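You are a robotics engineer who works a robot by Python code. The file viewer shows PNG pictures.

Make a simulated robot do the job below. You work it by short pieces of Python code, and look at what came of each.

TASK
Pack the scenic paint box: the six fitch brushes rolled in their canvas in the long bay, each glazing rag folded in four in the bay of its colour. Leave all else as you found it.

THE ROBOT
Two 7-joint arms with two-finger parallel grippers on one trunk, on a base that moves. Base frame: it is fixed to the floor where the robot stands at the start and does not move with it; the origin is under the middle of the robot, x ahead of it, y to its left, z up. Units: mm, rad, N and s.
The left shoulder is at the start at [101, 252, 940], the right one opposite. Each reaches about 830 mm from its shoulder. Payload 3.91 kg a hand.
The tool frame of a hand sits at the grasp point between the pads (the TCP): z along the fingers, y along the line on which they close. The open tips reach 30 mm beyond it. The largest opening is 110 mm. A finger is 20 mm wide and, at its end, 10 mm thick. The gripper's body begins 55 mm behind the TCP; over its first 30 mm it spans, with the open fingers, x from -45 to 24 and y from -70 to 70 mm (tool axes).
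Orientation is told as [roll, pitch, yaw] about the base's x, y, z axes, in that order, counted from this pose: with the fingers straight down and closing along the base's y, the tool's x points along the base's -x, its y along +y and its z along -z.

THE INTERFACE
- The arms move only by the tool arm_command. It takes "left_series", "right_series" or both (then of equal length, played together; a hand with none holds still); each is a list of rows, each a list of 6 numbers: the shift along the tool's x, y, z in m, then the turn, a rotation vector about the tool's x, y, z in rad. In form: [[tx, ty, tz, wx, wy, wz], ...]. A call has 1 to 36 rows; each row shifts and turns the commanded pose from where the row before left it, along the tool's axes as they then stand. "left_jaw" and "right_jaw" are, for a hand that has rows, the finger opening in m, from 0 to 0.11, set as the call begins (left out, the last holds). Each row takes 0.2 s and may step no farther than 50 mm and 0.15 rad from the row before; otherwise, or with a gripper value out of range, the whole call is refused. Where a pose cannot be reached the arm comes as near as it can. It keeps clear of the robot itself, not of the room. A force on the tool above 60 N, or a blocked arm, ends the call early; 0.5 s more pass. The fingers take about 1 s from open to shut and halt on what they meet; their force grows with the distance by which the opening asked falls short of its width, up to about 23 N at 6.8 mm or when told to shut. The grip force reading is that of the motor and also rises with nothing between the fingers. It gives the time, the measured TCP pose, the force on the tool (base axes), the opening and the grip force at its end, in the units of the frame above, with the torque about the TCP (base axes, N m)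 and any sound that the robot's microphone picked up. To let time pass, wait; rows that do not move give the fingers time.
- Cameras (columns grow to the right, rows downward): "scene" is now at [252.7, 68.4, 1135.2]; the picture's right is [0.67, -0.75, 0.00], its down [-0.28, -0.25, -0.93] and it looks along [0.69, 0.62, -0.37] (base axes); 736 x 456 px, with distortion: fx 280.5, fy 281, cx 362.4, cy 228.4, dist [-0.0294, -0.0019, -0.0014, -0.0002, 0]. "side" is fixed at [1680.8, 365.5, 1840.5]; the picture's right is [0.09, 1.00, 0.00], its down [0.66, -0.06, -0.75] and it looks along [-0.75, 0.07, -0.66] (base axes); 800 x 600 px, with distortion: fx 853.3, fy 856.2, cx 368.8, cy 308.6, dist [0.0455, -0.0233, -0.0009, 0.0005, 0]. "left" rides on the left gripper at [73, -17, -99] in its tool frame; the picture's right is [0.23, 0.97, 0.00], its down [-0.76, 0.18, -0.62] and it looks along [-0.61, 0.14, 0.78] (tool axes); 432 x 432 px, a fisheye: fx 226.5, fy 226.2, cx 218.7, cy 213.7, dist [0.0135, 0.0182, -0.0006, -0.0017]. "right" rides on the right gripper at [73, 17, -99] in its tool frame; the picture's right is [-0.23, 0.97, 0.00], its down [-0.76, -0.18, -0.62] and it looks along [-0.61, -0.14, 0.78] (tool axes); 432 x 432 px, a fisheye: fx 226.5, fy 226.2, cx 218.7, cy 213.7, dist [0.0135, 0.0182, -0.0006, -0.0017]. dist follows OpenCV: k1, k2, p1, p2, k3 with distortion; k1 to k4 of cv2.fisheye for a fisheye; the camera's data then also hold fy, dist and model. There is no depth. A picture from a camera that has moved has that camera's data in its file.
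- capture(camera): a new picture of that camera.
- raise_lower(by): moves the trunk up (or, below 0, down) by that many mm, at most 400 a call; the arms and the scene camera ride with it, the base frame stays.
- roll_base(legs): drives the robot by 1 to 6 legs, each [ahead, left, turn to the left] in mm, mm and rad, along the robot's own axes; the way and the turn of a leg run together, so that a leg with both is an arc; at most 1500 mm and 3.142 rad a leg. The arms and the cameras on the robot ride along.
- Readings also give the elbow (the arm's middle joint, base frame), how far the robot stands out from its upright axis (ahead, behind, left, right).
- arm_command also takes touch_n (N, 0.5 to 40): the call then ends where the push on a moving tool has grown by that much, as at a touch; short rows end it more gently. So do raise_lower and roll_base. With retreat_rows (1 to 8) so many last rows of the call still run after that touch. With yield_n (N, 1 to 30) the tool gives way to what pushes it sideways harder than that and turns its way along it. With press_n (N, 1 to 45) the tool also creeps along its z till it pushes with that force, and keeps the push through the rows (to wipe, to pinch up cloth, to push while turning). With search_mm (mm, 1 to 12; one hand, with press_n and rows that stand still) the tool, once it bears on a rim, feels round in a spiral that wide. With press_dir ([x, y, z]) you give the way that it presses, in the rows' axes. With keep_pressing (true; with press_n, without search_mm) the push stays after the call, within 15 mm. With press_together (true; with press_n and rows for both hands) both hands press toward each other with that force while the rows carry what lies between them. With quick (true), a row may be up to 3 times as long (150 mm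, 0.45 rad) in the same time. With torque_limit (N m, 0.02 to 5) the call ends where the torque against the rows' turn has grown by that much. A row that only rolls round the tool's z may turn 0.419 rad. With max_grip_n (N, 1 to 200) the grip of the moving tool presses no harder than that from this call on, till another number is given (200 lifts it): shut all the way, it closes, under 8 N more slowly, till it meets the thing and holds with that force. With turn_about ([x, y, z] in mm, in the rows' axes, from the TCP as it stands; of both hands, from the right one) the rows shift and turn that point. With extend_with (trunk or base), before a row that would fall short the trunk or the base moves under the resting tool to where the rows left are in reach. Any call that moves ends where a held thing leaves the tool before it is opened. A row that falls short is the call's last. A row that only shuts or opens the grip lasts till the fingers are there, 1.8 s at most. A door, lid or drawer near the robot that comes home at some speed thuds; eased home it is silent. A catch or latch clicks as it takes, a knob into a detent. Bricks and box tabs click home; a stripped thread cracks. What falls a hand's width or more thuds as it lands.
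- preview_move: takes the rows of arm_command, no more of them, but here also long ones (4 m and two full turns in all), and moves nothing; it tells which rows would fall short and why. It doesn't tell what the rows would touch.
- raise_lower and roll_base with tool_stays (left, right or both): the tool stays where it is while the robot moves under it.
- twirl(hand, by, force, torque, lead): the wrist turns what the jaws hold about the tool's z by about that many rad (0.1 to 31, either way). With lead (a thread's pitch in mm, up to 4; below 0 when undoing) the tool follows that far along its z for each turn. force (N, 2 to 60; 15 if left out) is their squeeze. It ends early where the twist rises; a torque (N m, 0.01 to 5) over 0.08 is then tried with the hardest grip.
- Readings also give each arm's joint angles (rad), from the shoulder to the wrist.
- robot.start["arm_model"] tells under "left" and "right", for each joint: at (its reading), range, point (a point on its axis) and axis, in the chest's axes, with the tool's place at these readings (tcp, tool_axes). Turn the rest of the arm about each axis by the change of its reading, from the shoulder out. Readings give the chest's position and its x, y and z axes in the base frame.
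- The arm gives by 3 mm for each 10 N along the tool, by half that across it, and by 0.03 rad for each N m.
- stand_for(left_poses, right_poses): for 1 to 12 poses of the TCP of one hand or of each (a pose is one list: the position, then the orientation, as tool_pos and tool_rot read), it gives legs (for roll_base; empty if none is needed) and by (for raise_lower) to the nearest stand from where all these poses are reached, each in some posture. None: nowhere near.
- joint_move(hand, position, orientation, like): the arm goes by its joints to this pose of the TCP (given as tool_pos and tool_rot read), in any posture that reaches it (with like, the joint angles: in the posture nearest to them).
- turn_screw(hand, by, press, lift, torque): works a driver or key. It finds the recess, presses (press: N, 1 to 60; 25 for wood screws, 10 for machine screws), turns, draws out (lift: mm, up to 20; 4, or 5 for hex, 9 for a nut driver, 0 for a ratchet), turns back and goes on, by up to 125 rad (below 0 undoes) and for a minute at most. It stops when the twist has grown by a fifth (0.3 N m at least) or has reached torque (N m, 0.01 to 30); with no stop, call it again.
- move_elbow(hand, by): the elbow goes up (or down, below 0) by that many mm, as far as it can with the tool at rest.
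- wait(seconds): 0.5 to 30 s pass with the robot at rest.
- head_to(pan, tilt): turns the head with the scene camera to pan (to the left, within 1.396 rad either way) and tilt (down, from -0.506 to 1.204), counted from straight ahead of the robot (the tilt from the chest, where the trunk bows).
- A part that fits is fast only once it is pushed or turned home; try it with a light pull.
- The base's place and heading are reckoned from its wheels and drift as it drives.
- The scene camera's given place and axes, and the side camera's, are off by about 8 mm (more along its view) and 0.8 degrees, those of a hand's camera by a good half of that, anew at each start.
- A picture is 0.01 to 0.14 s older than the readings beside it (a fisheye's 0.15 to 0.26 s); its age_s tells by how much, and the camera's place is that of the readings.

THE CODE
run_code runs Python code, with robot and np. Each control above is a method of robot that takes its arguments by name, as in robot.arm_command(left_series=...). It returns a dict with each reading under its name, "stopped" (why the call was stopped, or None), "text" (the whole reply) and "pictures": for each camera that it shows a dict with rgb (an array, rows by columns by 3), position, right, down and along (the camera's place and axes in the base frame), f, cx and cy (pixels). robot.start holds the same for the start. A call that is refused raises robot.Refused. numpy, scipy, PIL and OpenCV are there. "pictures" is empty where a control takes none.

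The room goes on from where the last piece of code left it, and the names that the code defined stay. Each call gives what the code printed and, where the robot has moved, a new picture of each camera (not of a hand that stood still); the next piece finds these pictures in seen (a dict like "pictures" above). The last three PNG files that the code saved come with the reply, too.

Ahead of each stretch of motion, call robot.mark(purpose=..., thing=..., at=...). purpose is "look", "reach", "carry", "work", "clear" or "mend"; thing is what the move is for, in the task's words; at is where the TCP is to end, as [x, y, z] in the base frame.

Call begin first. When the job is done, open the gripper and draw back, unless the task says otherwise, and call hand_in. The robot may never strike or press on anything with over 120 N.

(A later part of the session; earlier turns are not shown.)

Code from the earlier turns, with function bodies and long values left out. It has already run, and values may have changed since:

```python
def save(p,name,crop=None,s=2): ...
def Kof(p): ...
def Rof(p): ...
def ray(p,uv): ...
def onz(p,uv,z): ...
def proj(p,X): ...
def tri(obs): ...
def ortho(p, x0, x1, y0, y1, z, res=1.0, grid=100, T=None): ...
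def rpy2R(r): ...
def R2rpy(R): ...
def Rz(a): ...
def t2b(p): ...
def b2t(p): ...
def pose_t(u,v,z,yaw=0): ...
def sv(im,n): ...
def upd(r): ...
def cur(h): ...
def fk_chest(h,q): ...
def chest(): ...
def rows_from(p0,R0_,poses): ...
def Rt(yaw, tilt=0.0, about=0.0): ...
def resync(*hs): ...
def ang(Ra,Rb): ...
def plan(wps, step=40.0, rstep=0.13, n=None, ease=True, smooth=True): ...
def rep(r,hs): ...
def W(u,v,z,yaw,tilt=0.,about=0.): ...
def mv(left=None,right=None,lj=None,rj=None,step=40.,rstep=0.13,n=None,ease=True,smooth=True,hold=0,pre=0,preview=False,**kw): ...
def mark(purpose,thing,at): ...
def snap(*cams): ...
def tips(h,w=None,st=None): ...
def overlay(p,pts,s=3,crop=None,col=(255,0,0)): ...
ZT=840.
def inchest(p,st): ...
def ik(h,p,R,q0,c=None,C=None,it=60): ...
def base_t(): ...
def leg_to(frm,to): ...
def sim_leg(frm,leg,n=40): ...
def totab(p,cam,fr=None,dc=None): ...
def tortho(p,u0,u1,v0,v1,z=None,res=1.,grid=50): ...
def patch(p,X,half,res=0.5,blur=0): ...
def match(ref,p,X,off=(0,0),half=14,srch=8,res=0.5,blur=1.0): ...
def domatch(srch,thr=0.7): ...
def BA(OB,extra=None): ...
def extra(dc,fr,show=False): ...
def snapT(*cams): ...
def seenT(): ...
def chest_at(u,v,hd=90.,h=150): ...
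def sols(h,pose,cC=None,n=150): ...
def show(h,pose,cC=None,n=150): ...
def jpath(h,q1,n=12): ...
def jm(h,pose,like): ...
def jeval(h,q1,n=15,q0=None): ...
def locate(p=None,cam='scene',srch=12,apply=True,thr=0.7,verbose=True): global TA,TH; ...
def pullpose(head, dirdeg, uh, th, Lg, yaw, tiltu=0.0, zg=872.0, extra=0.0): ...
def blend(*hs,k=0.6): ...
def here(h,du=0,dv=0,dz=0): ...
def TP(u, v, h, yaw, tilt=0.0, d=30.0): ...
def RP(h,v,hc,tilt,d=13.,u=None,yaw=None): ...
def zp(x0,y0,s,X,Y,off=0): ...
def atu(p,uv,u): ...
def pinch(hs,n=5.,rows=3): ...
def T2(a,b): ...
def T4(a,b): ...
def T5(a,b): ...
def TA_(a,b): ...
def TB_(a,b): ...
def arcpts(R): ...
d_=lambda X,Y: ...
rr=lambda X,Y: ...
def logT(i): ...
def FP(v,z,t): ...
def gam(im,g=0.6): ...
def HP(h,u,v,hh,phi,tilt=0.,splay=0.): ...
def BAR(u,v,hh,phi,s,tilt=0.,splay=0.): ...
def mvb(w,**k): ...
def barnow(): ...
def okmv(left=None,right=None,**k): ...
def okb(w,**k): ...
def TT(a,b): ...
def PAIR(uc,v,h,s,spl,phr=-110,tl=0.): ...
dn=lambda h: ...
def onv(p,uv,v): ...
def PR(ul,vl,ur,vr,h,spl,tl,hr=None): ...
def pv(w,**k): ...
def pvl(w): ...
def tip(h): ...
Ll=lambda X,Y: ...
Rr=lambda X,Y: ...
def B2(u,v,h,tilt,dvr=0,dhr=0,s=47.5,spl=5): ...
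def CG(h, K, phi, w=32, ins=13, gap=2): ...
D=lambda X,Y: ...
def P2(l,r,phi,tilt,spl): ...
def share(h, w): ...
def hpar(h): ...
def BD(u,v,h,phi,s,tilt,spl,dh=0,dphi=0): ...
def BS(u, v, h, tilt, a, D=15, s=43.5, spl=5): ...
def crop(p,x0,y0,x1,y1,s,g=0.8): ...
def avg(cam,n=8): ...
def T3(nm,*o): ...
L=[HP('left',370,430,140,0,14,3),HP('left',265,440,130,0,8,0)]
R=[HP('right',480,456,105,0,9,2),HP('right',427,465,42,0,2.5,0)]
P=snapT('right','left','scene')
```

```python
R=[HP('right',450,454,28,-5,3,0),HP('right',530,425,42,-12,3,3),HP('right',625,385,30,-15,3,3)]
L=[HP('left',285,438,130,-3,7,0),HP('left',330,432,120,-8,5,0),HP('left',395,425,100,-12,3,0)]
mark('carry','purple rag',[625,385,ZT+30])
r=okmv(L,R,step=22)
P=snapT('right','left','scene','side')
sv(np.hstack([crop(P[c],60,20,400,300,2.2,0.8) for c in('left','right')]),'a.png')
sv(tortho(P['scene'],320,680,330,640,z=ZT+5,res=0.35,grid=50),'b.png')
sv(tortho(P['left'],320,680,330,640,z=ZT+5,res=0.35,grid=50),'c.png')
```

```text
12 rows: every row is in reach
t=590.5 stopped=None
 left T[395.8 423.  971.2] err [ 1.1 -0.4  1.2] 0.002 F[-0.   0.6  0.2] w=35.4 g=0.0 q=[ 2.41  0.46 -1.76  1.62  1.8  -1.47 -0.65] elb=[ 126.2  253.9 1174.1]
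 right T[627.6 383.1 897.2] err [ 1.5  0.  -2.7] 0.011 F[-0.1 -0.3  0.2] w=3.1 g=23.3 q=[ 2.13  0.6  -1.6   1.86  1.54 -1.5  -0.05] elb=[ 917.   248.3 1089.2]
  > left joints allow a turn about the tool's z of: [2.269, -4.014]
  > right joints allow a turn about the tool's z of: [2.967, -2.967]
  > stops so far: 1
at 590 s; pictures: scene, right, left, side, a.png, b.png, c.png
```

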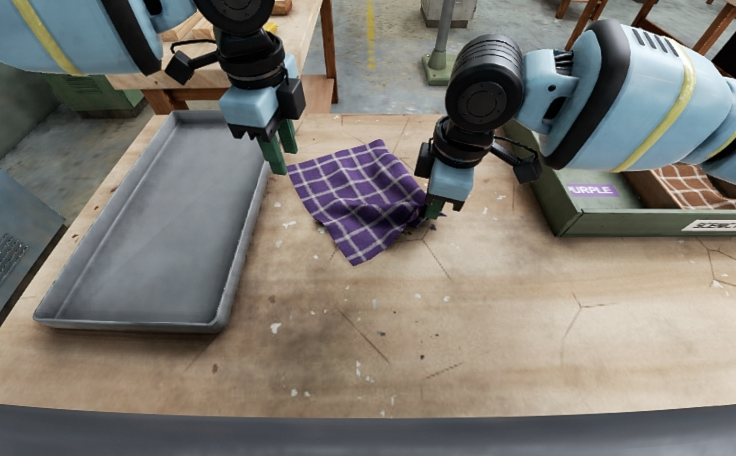

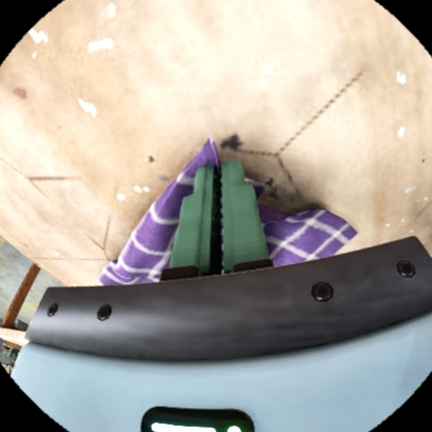

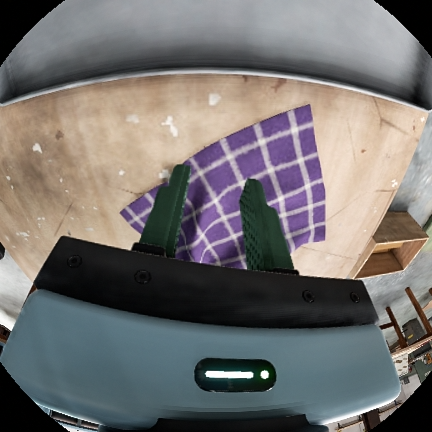

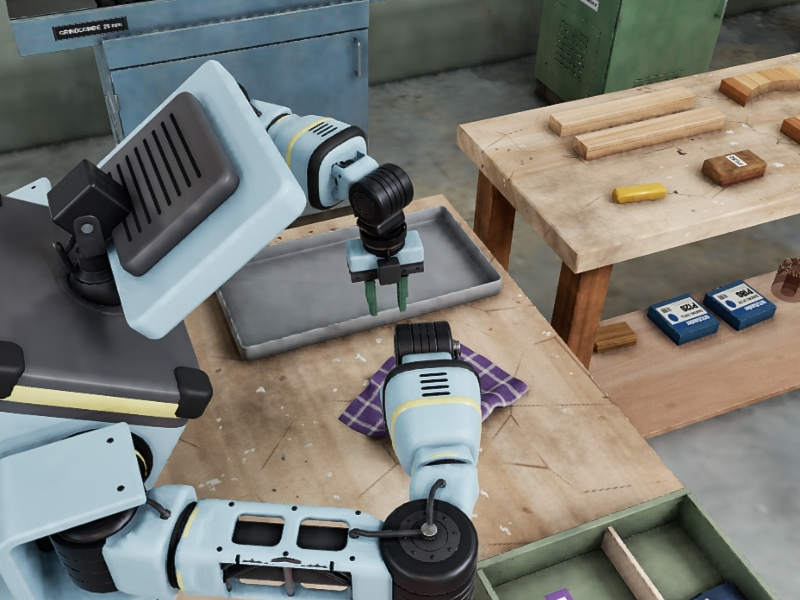

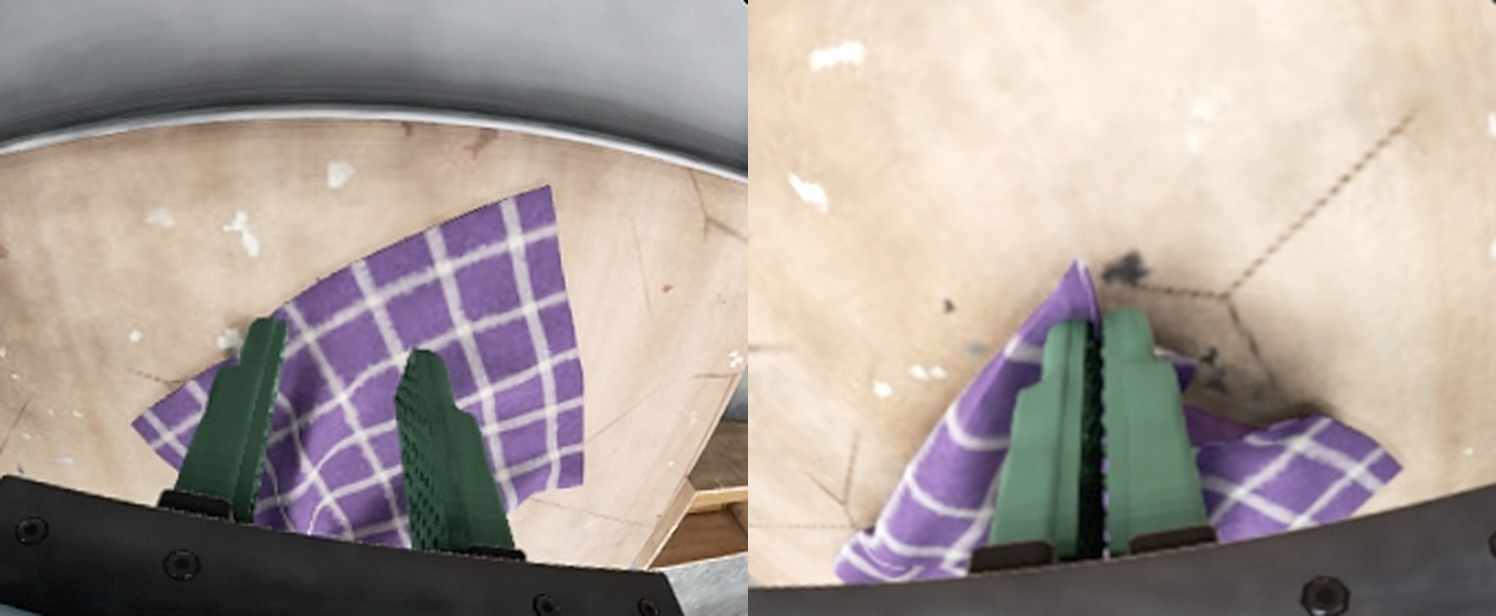

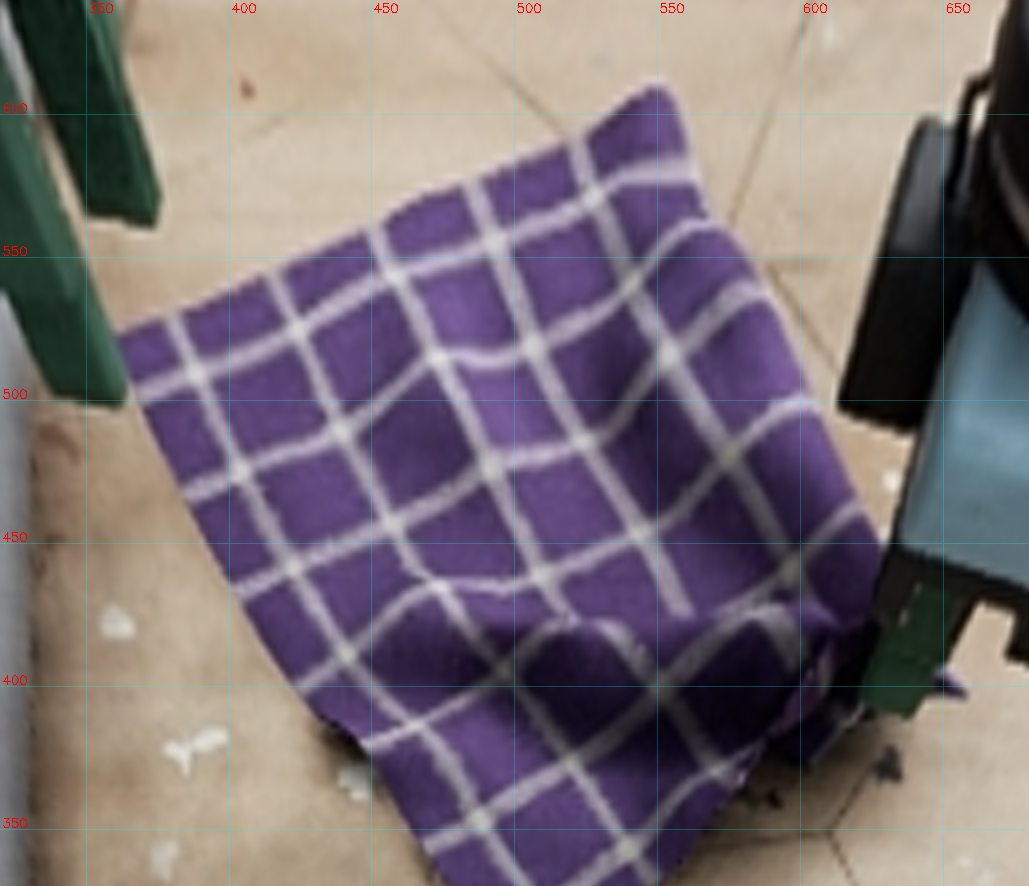

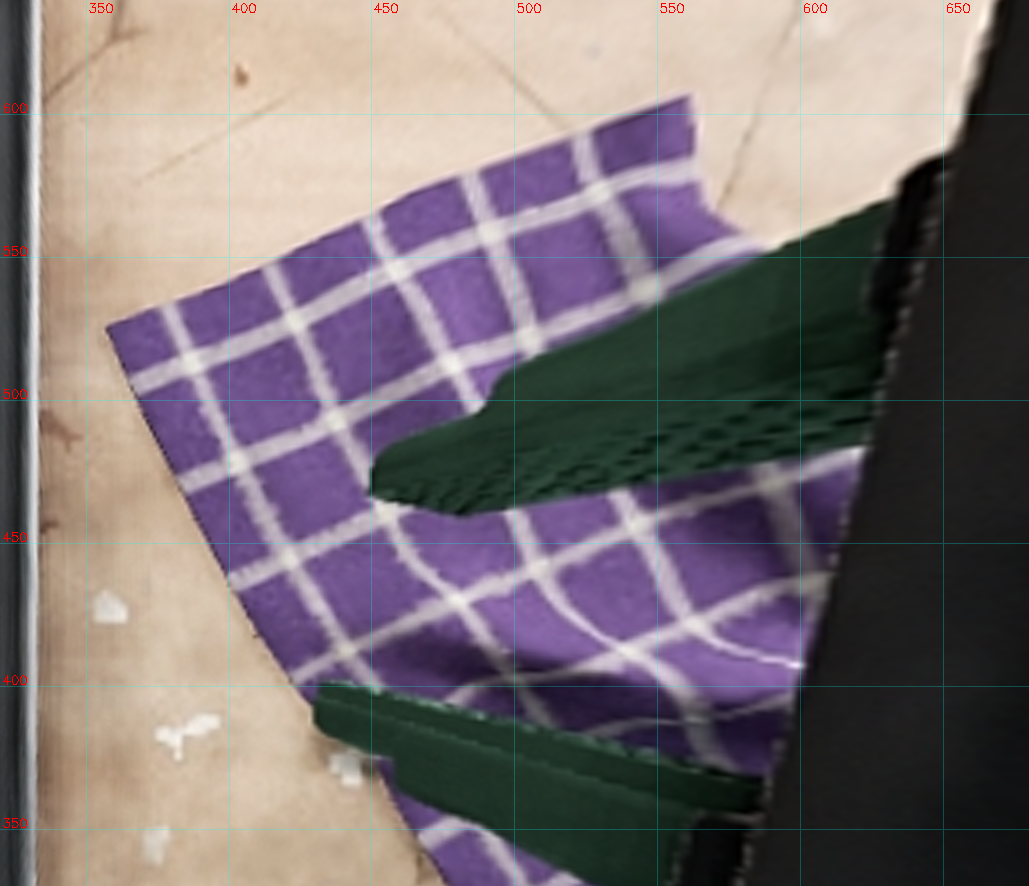

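```python
G=np.array([402,516.]);M=np.array([537,284.])
gl=CG('left',G,-60,36,13,5);gr=CG('right',M,-58,36,13,5)
print(gl,gr)
R1=[HP('right',650,379,24,-15,3,2),HP('right',672,374,14,-15,3,0)]
L1=[HP('left',403,460,92,-24,3,0),HP('left',410,485,84,-36,3,0)]
R2=[HP('right',668,366,55,-19,3,0),HP('right',610,330,75,-38,3,0),HP('right',*gr,55,-58,2.5,0)]
L2=[HP('left',412,493,78,-42,3,0),HP('left',416,503,68,-52,3,0),HP('left',*gl,55,-60,2.5,0)]
print(pvl(list(zip(L1+L2,R1+R2))+[(HP('left',*gl,2,-60,2.5,0),HP('right',*gr,2,-58,2.5,0))]))
mark('carry','purple rag',[672,374,ZT+14])
r=okmv(L1,R1,step=20)
mark('reach','purple rag',[*gr,ZT+55])
r=okmv(L2,R2,rj=36,pre=2,step=28)
P=snapT('right','left','scene')
sv(np.hstack([crop(P[c],60,20,400,300,2.2,0.8) for c in('left','right')]),'a.png')
sv(np.hstack([tortho(P['left'],360,480,460,580,z=ZT+1.5,res=0.2,grid=10),tortho(P['right'],480,600,240,360,z=ZT+1.5,res=0.2,grid=10)]),'b.png')
sv(tortho(P['scene'],360,740,240,640,z=ZT+2,res=0.4,grid=50),'c.png')
```

```text
[419.8 511.2] [541.1 301.9]
every row is in reach
5 rows: every row is in reach
t=592.0 stopped=None
 left T[407.6 482.9 954. ] err [-1.5 -0.8  0. ] 0.004 F[ 0.1 -0.7  0.4] w=35.4 g=0.1 q=[ 2.33  0.33 -1.75  1.31  1.78 -1.48 -1.24] elb=[ 167.8  274.4 1151. ]
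 right T[673.3 371.5 881.4] err [ 1.7 -1.  -2.6] 0.007 F[-0.5 -0.2 -0.6] w=3.1 g=22.9 q=[ 2.12  0.71 -1.64  1.92  1.51 -1.51 -0.09] elb=[ 947.   230.1 1086.3]
  > left joints allow a turn about the tool's z of: [1.745, -4.363]
  > right joints allow a turn about the tool's z of: [2.967, -2.793]
  > stops so far: 1
8 rows: every row is in reach
t=594.9 stopped=None
 left T[419.9 510.4 926.4] err [ 1.2 -0.2  1.4] 0.007 F[ 0.2  0.8 -0.7] w=35.4 g=0.0 q=[ 2.24  0.24 -1.72  1.12  1.74 -1.49 -1.75] elb=[ 201.7  284.7 1125.2]
 right T[540.4 300.7 920.8] err [ 0.4 -0.5 -4.2] 0.007 F[ 0.6 -0.8 -0.3] w=35.9 g=0.1 q=[ 2.22  0.35 -1.61  1.96  1.65 -1.58  1.05] elb=[ 839.1  274.7 1118.5]
  > left joints allow a turn about the tool's z of: [1.222, -5.061]
  > right joints allow a turn about the tool's z of: [1.92, -4.014]
  > stops so far: 1
at 595 s; pictures: scene, right, left, side, a.png, b.png, c.png
```

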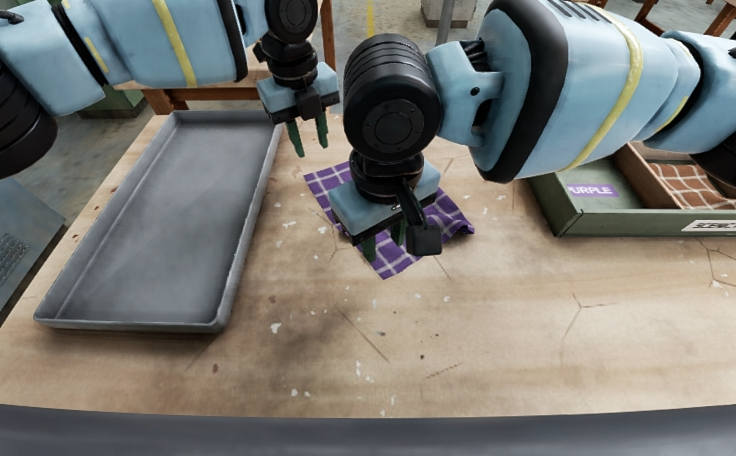

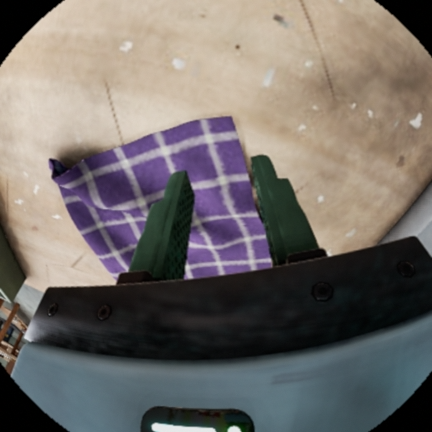

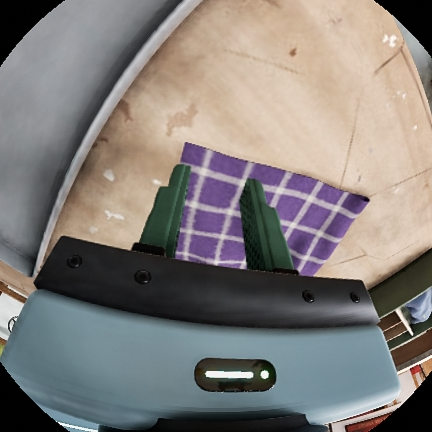

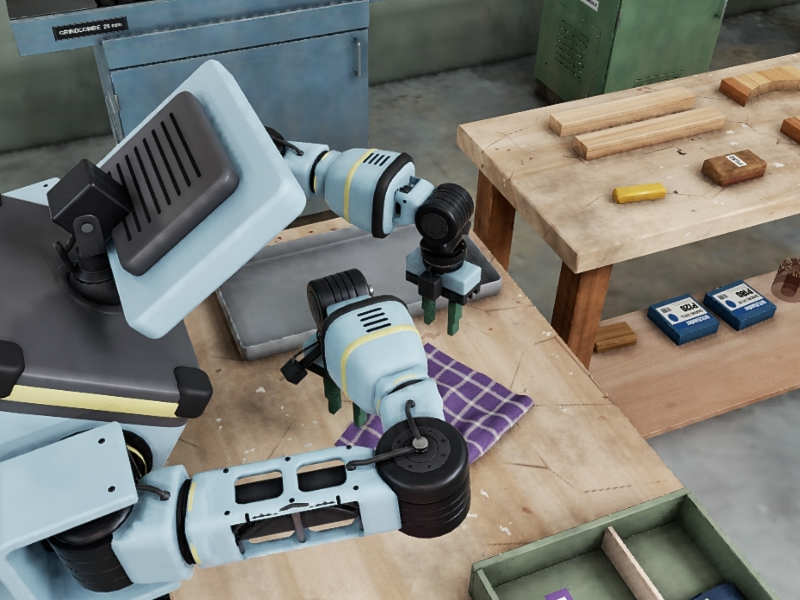

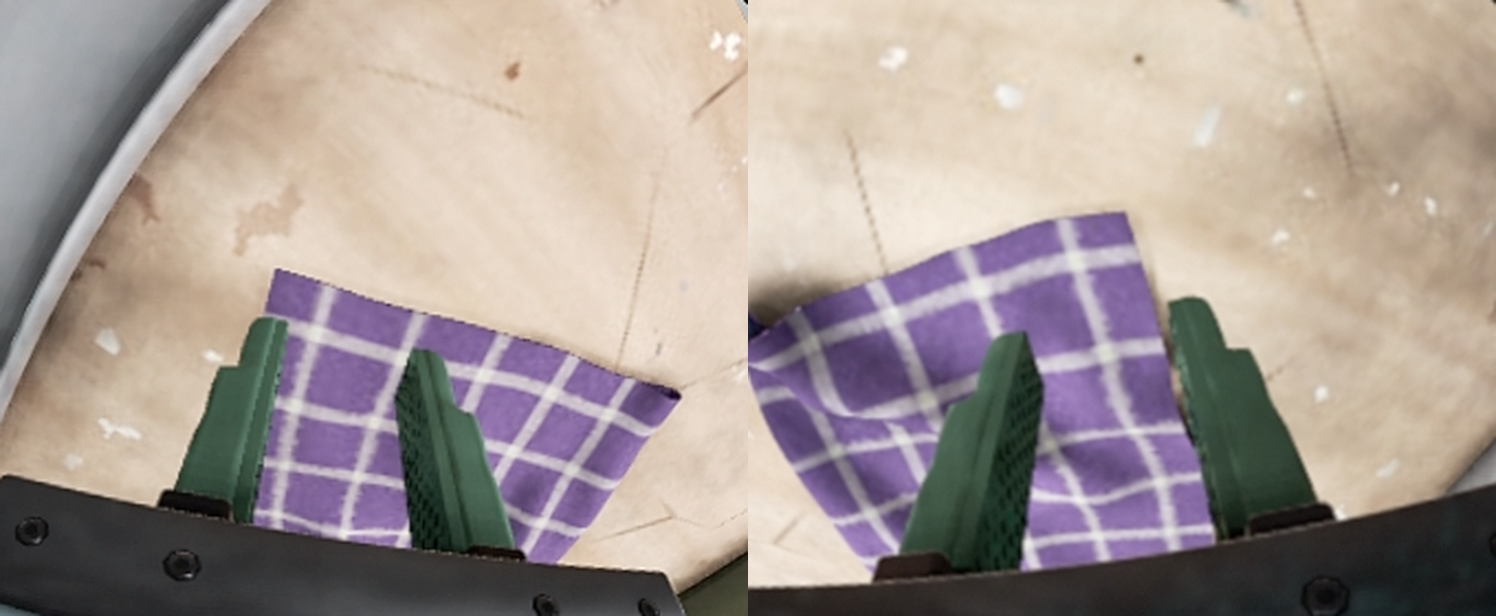

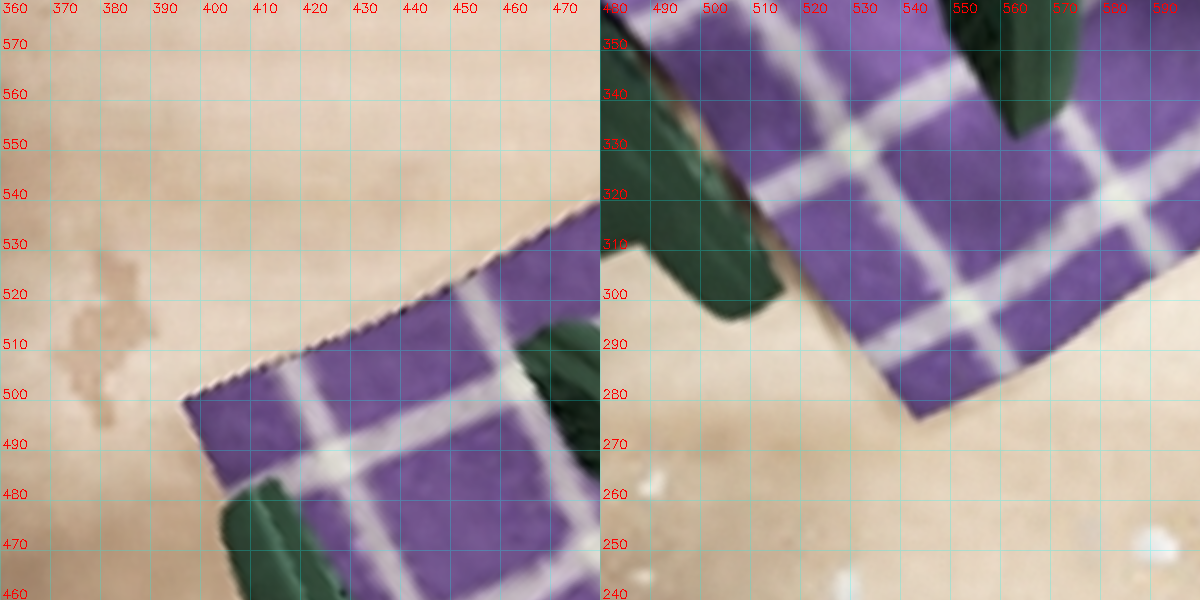

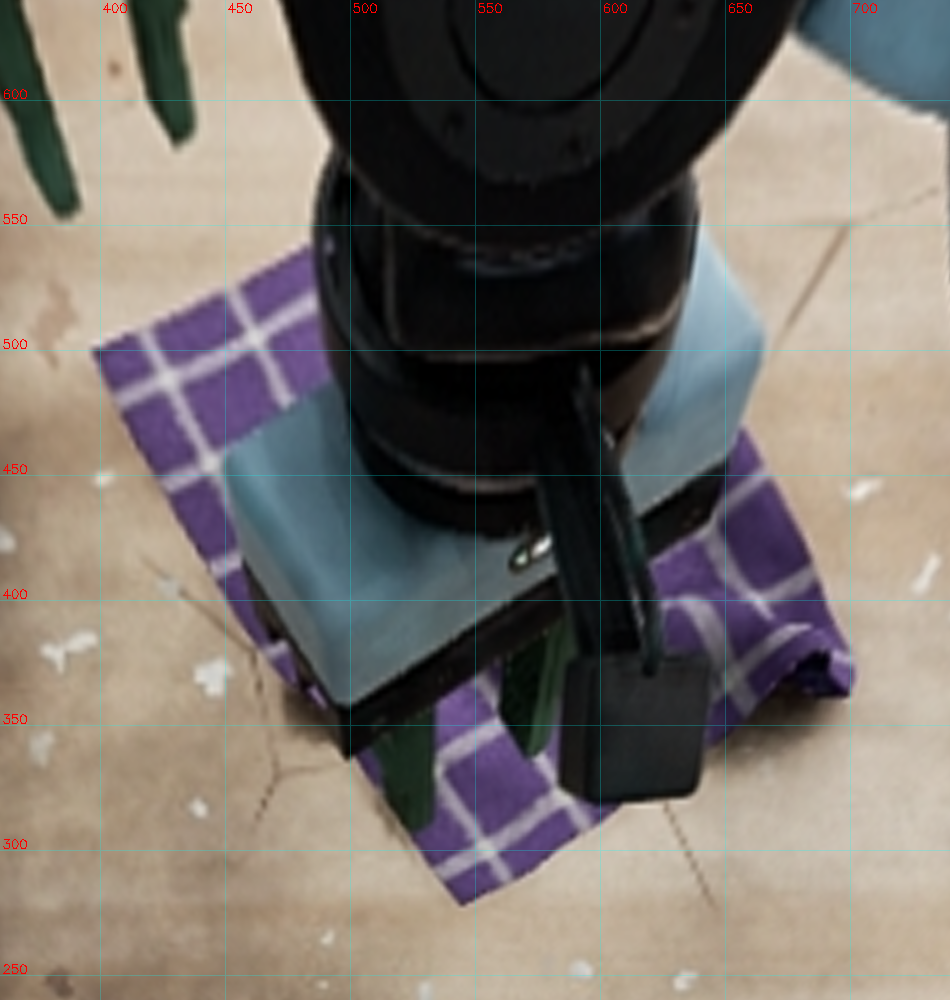

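```python
G=np.array([396.3,500.]);M=np.array([543.5,276.3])
gl=CG('left',G,-64,36,14,5);gr=CG('right',M,-53.5,36,14,5)
resync()
mark('reach','purple rag',[*gl,ZT+2])
r=okmv([HP('left',*gl,22,-64,1.3,0),HP('left',*gl,5,-64,1.3,0)],[HP('right',*gr,22,-53.5,1.3,0),HP('right',*gr,5,-53.5,1.3,0)],step=16)
r=mv(left=[],right=[],hold=3,press_n=6.)
for h in('left','right'): print(h,tip(h),hpar(h),share(h,36))
print(gl,gr)
P=snapT('right','left')
sv(np.hstack([crop(P[c],130,90,310,230,4,0.8) for c in('left','right')]),'a.png')
```

```text
5 rows: every row is in reach
t=596.3 stopped=None
 left T[411.6 493.  875.5] err [-1.9  0.2  0.5] 0.009 F[-0.5  0.4 -0.3] w=35.4 g=0.1 q=[ 2.17  0.29 -1.76  1.23  1.7  -1.41 -1.76] elb=[ 183.2  282.5 1103.1]
 right T[545.8 295.8 877.8] err [0.7 0.9 2.8] 0.007 F[0.1 0.8 0.1] w=35.9 g=0.0 q=[ 2.13  0.38 -1.66  2.    1.55 -1.51  0.98] elb=[ 849.8  279.  1092.4]
  > left joints allow a turn about the tool's z of: [1.222, -5.061]
  > right joints allow a turn about the tool's z of: [1.92, -3.84]
  > stops so far: 1
t=597.2 stopped=None
 left T[412.6 491.6 871.1] err [-0.9 -1.2 -3.9] 0.009 F[-0.5 -1.1  4.8] w=35.6 g=0.0 q=[ 2.16  0.29 -1.76  1.23  1.69 -1.4  -1.76] elb=[ 180.9  284.3 1100.7]
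 right T[547.4 295.3 872.5] err [ 2.3  0.5 -2.5] 0.008 F[-0.1  1.   2.6] w=36.3 g=0.4 q=[ 2.12  0.38 -1.67  1.99  1.53 -1.5   0.98] elb=[ 849.7  276.4 1093.1]
  > left joints allow a turn about the tool's z of: [1.222, -4.887]
  > right joints allow a turn about the tool's z of: [1.92, -3.84]
  > stops so far: 1
  resync left
  resync right
left [413.4 492.    1.1] [-63.7   1.7   0.1] (4.8, 20.8, 6.6, array([18.6,  9.2,  0.6]))
right [547.9 295.7   2.5] [-54.    1.3  -0. ] (2.6, -11.5, 1.3, array([9.3, 6.8, 0.3]))
[414.1 493.1] [545.6 295.3]
at 597 s; pictures: scene, right, left, side, a.png
```

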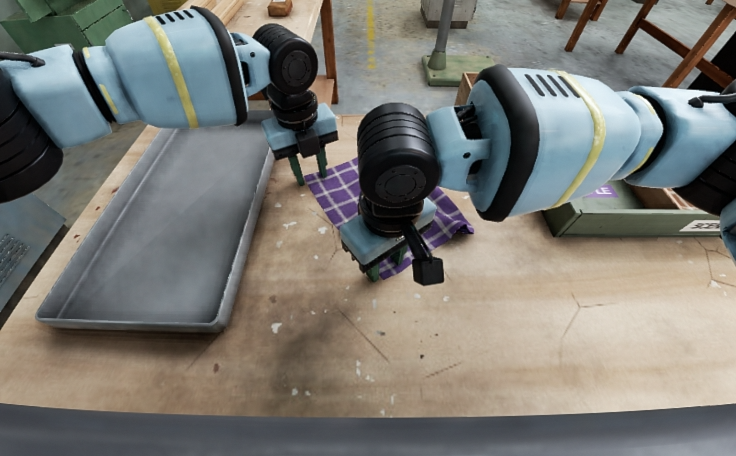

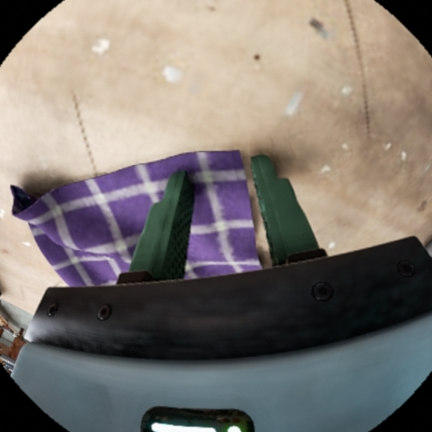

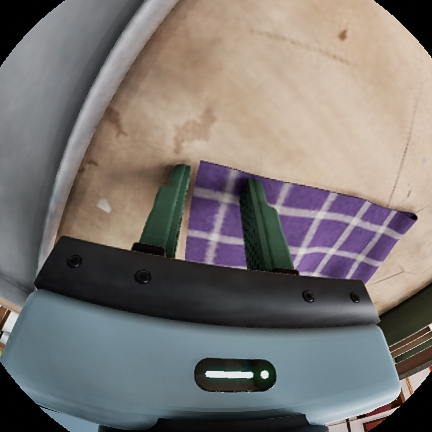

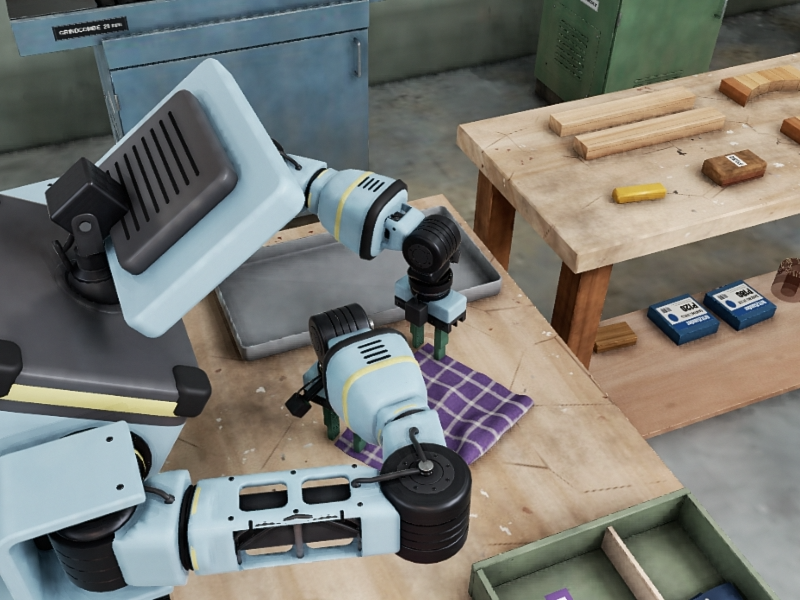

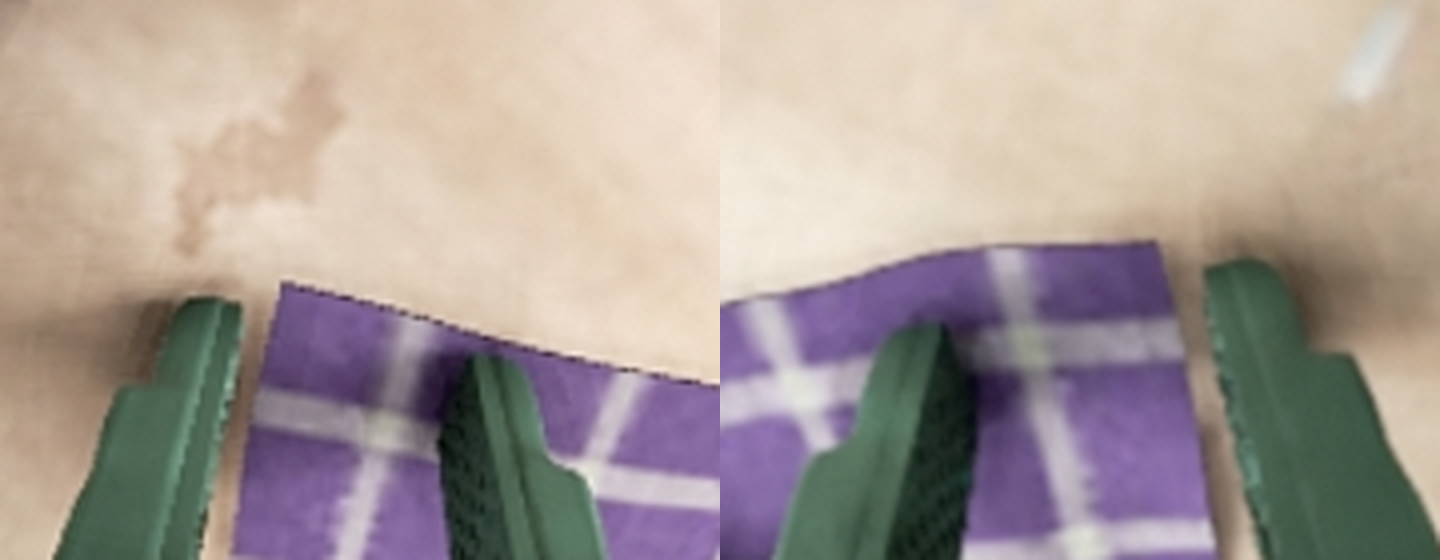

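```python
tl,tr=tip('left'),tip('right');al,ar=hpar('left'),hpar('right')
r=mv(left=[HP('left',*tl,al[0],al[1]+0.9,0)],right=[HP('right',*tr,ar[0],ar[1]+0.7,0)],n=1,hold=3,press_n=7.,lj=0,rj=0)
P=snapT('right','left')
sv(np.hstack([crop(P[c],130,90,310,230,4,0.8) for c in('left','right')]),'a.png')
print(barnow())
```

```text
t=598.2 stopped=None
 left T[412.3 490.9 870.1] err [ 0.2 -0.5 -1. ] 0.006 F[ 1.6 -1.2  5.5] w=1.9 g=22.8 q=[ 2.16  0.3  -1.75  1.25  1.68 -1.38 -1.75] elb=[ 178.6  284.3 1100.5]
 right T[546.8 295.2 872.8] err [-0.3  0.1  0.3] 0.005 F[-0.9  1.7  7.4] w=2.5 g=23.0 q=[ 2.12  0.37 -1.67  2.    1.52 -1.51  0.99] elb=[ 848.1  279.5 1089.6]
  > left joints allow a turn about the tool's z of: [1.222, -5.061]
  > right joints allow a turn about the tool's z of: [1.92, -3.84]
  > stops so far: 1
  resync left
  resync right
(np.float64(480.6526618710909), np.float64(393.7516812145317), np.float64(1.4788772190411237), np.float64(-55.6088649707104), np.float64(118.52376209064047))
at 598 s; pictures: scene, right, left, side, a.png
```

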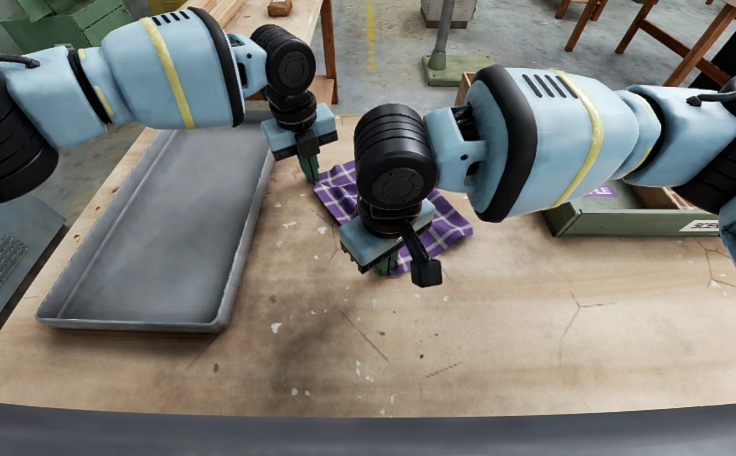

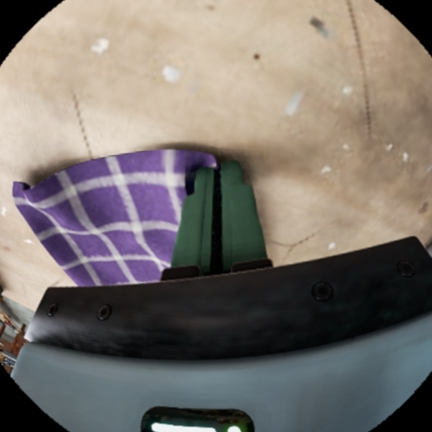

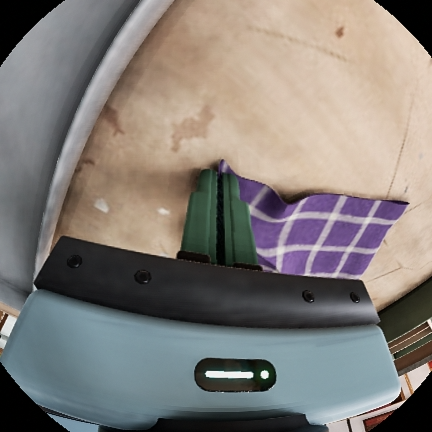

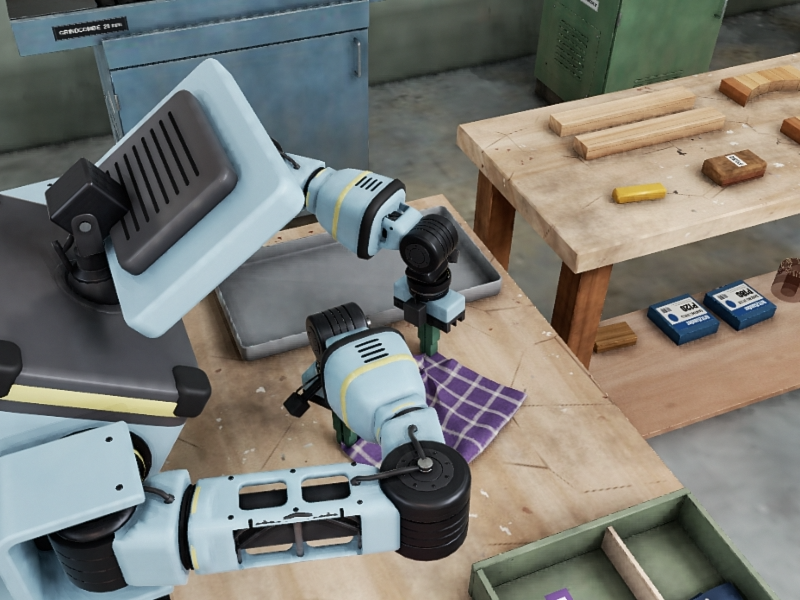

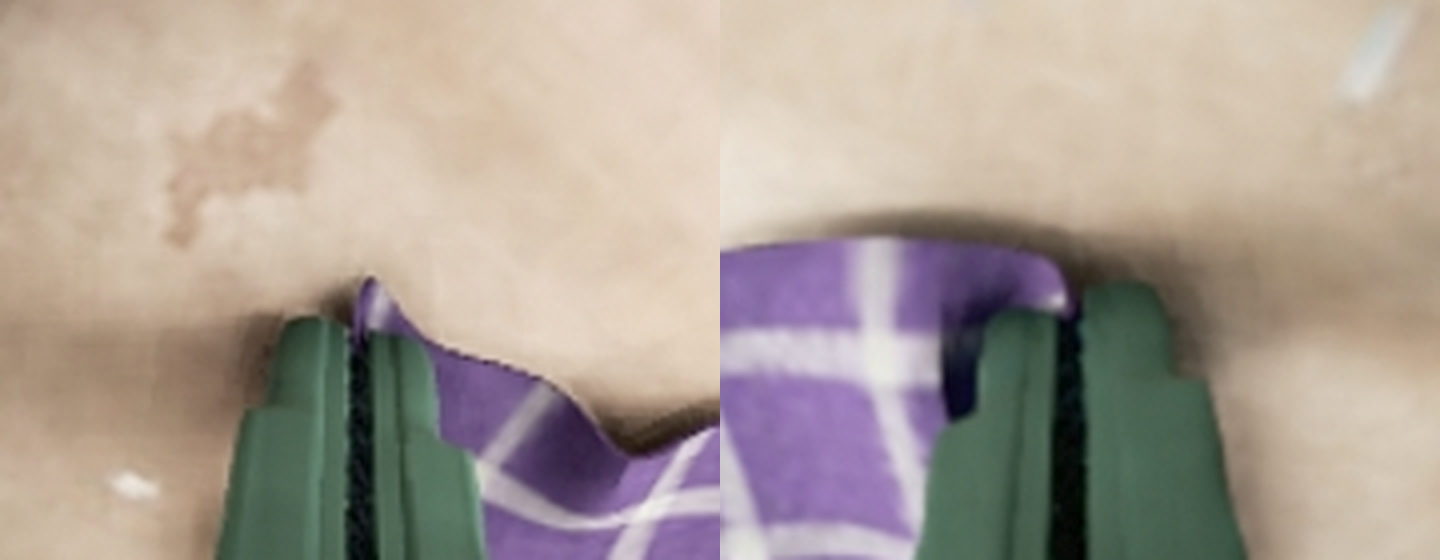

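```python
uc=545
w=[BAR(490,397,50,-53,119,2,3),BAR(515,400,125,-43,119,2,12),BAR(537,388,200,-27,119,1,22),BAR(uc,335,262,-11,119,0,30),BAR(uc,275,293,-2,119,0,34),BAR(uc,240,292,0,119,0,34)]
print(pvl(w))
mark('carry','purple rag',[uc,240,ZT+292])
r=okb(w,step=30,rstep=0.1)
P=snapT('right','left','scene','side')
print(barnow())
sv(np.hstack([crop(P[c],0,0,432,432,1.6,0.8) for c in('left','right')]),'a.png')
```

```text
every row is in reach
17 rows: every row is in reach
t=602.1 stopped=None
 left T[ 411.5  241.7 1156.9] err [2.3 1.7 0. ] 0.005 F[ 5.8 -0.3 -0.1] w=1.9 g=23.2 q=[ 2.63  0.83 -1.39  2.1   2.29 -1.26 -0.18] elb=[  23.6  165.6 1215.2]
 right T[ 679.9  242.4 1152.1] err [-0.9  2.4 -4.8] 0.002 F[-6.   0.4  0.2] w=2.5 g=22.8 q=[ 2.31  1.03 -1.02  2.13  2.27 -1.53 -0.25] elb=[1024.5  142.2 1141.1]
  > left joints allow a turn about the tool's z of: [3.142, -3.316]
  > right joints allow a turn about the tool's z of: [3.491, -2.967]
  > stops so far: 1
(np.float64(545.631971358797), np.float64(242.00992210590658), np.float64(289.6053293852294), np.float64(0.16307282784654634), np.float64(117.46395567756782))
at 602 s; pictures: scene, right, left, side, a.png
```

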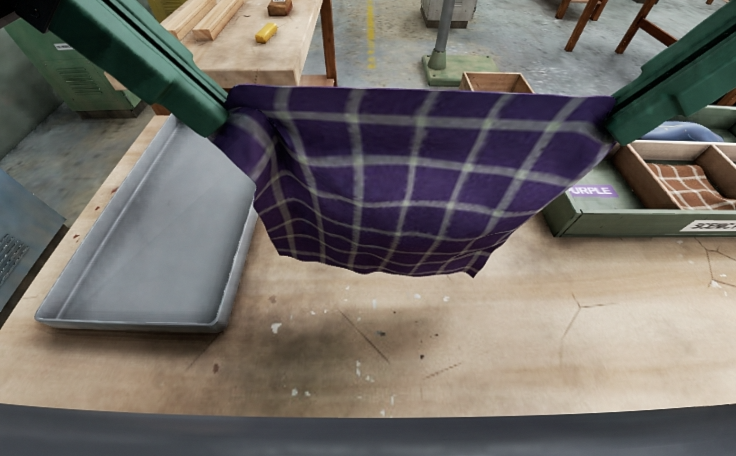

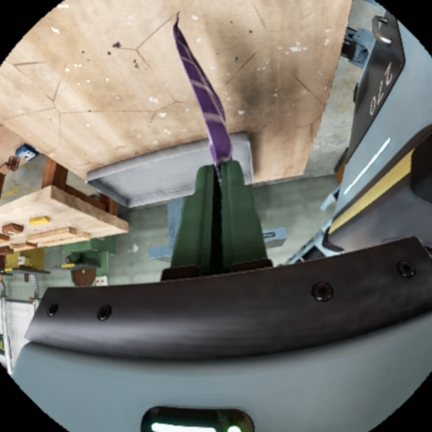

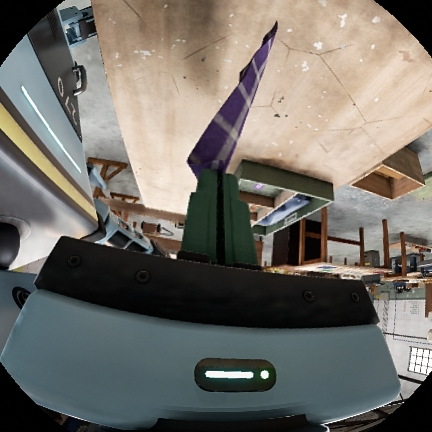

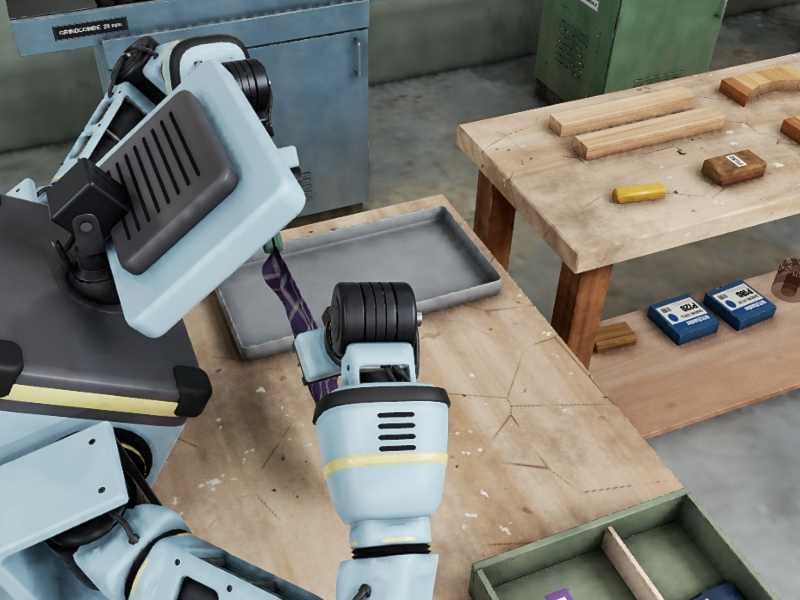

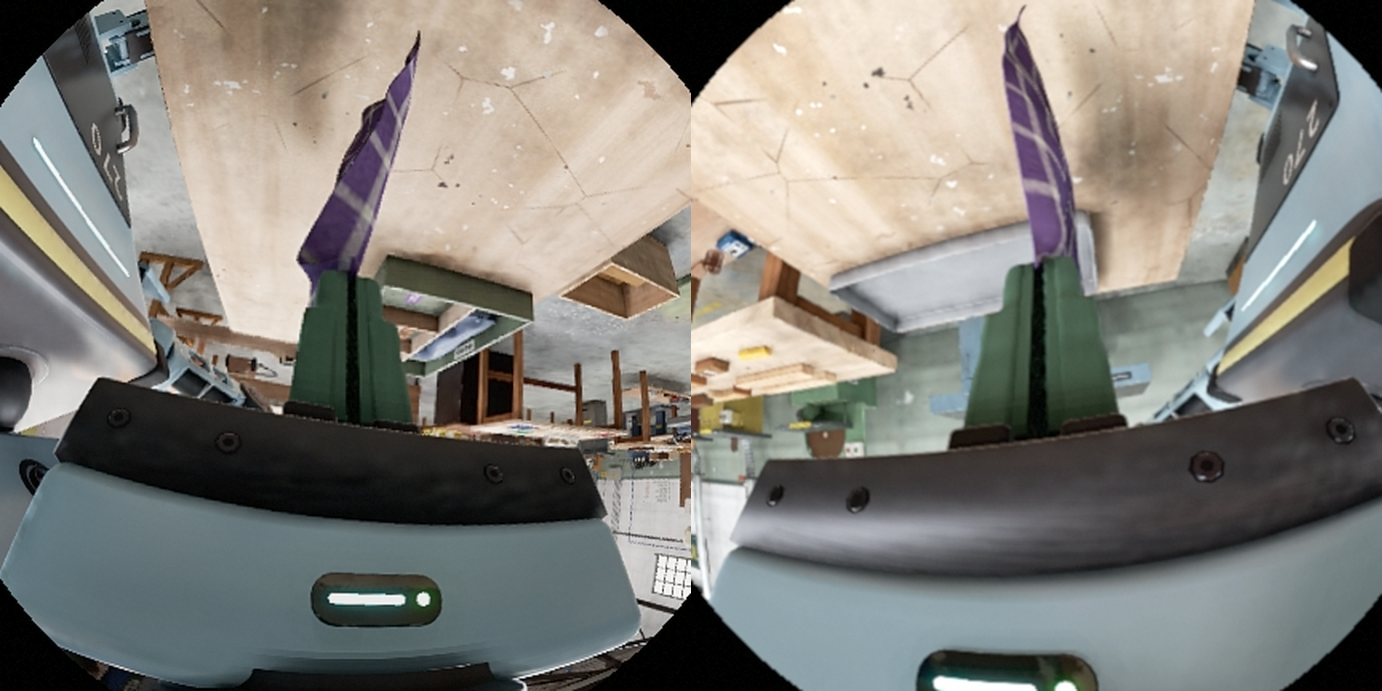

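```python
T3('BL',(P['scene'],(278,255)),(P['left'],(277.5,21)))
T3('BR',(P['scene'],(473,278)),(P['right'],(178,11)))
sv(crop(P['scene'],200,70,640,300,3,0.55),'a.png')
```

```text
BL [402.9 281.7  69. ] [1.0, 1.0]
BR [663.9 262.4  39.8] [0.5, 0.5]
at 602 s; pictures: a.png
```

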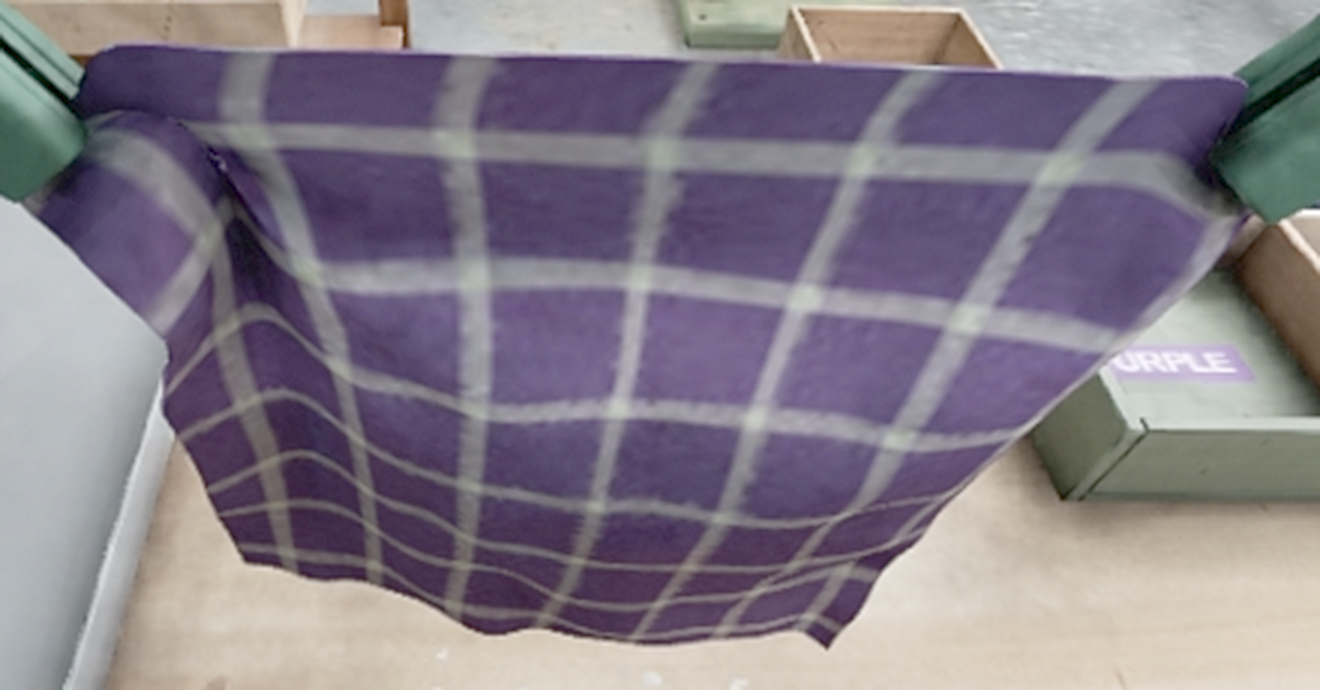

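```python
resync()
w=[BAR(uc+3,275,264,0,117.5,0,33),BAR(uc+6,330,230,0,118.5,1,28),BAR(uc+8,385,183,0,120,3,20),BAR(uc+9,425,137,0,121,6,12),BAR(uc+9,442,108,0,121.5,8,8)]
print(pvl(w))
mark('work','purple rag',[uc+9,442,ZT+108])
r=okb(w,step=22)
P=snapT('right','left','scene','side')
print(barnow())
sv(np.hstack([crop(P[c],0,0,432,432,1.6,0.8) for c in('left','right')]),'a.png')
sv(tortho(P['scene'],380,740,240,500,z=ZT+1.5,res=0.3,grid=20),'b.png')
```

```text
every row is in reach
14 rows: every row is in reach
t=608.7 stopped=None
 left T[427.3 438.  976. ] err [-1.   0.2 -1.4] 0.004 F[ 5.5 -0.3 -0.5] w=1.9 g=23.2 q=[ 2.41  0.44 -1.75  1.61  1.78 -1.32 -0.43] elb=[ 132.1  258.7 1172.9]
 right T[677.9 436.1 976.3] err [-1.8 -1.7 -1.1] 0.010 F[-4.1 -0.2 -0.2] w=2.5 g=23.1 q=[ 2.15  0.71 -1.4   1.72  1.6  -1.57 -0.57] elb=[ 946.6  228.3 1097.7]
  > left joints allow a turn about the tool's z of: [2.443, -3.84]
  > right joints allow a turn about the tool's z of: [3.491, -2.443]
  > stops so far: 1
(np.float64(552.5605924020065), np.float64(441.1107481899983), np.float64(106.73431842492823), np.float64(-0.46579452586212244), np.float64(120.96043000594975))
at 609 s; pictures: scene, right, left, side, a.png, b.png
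```

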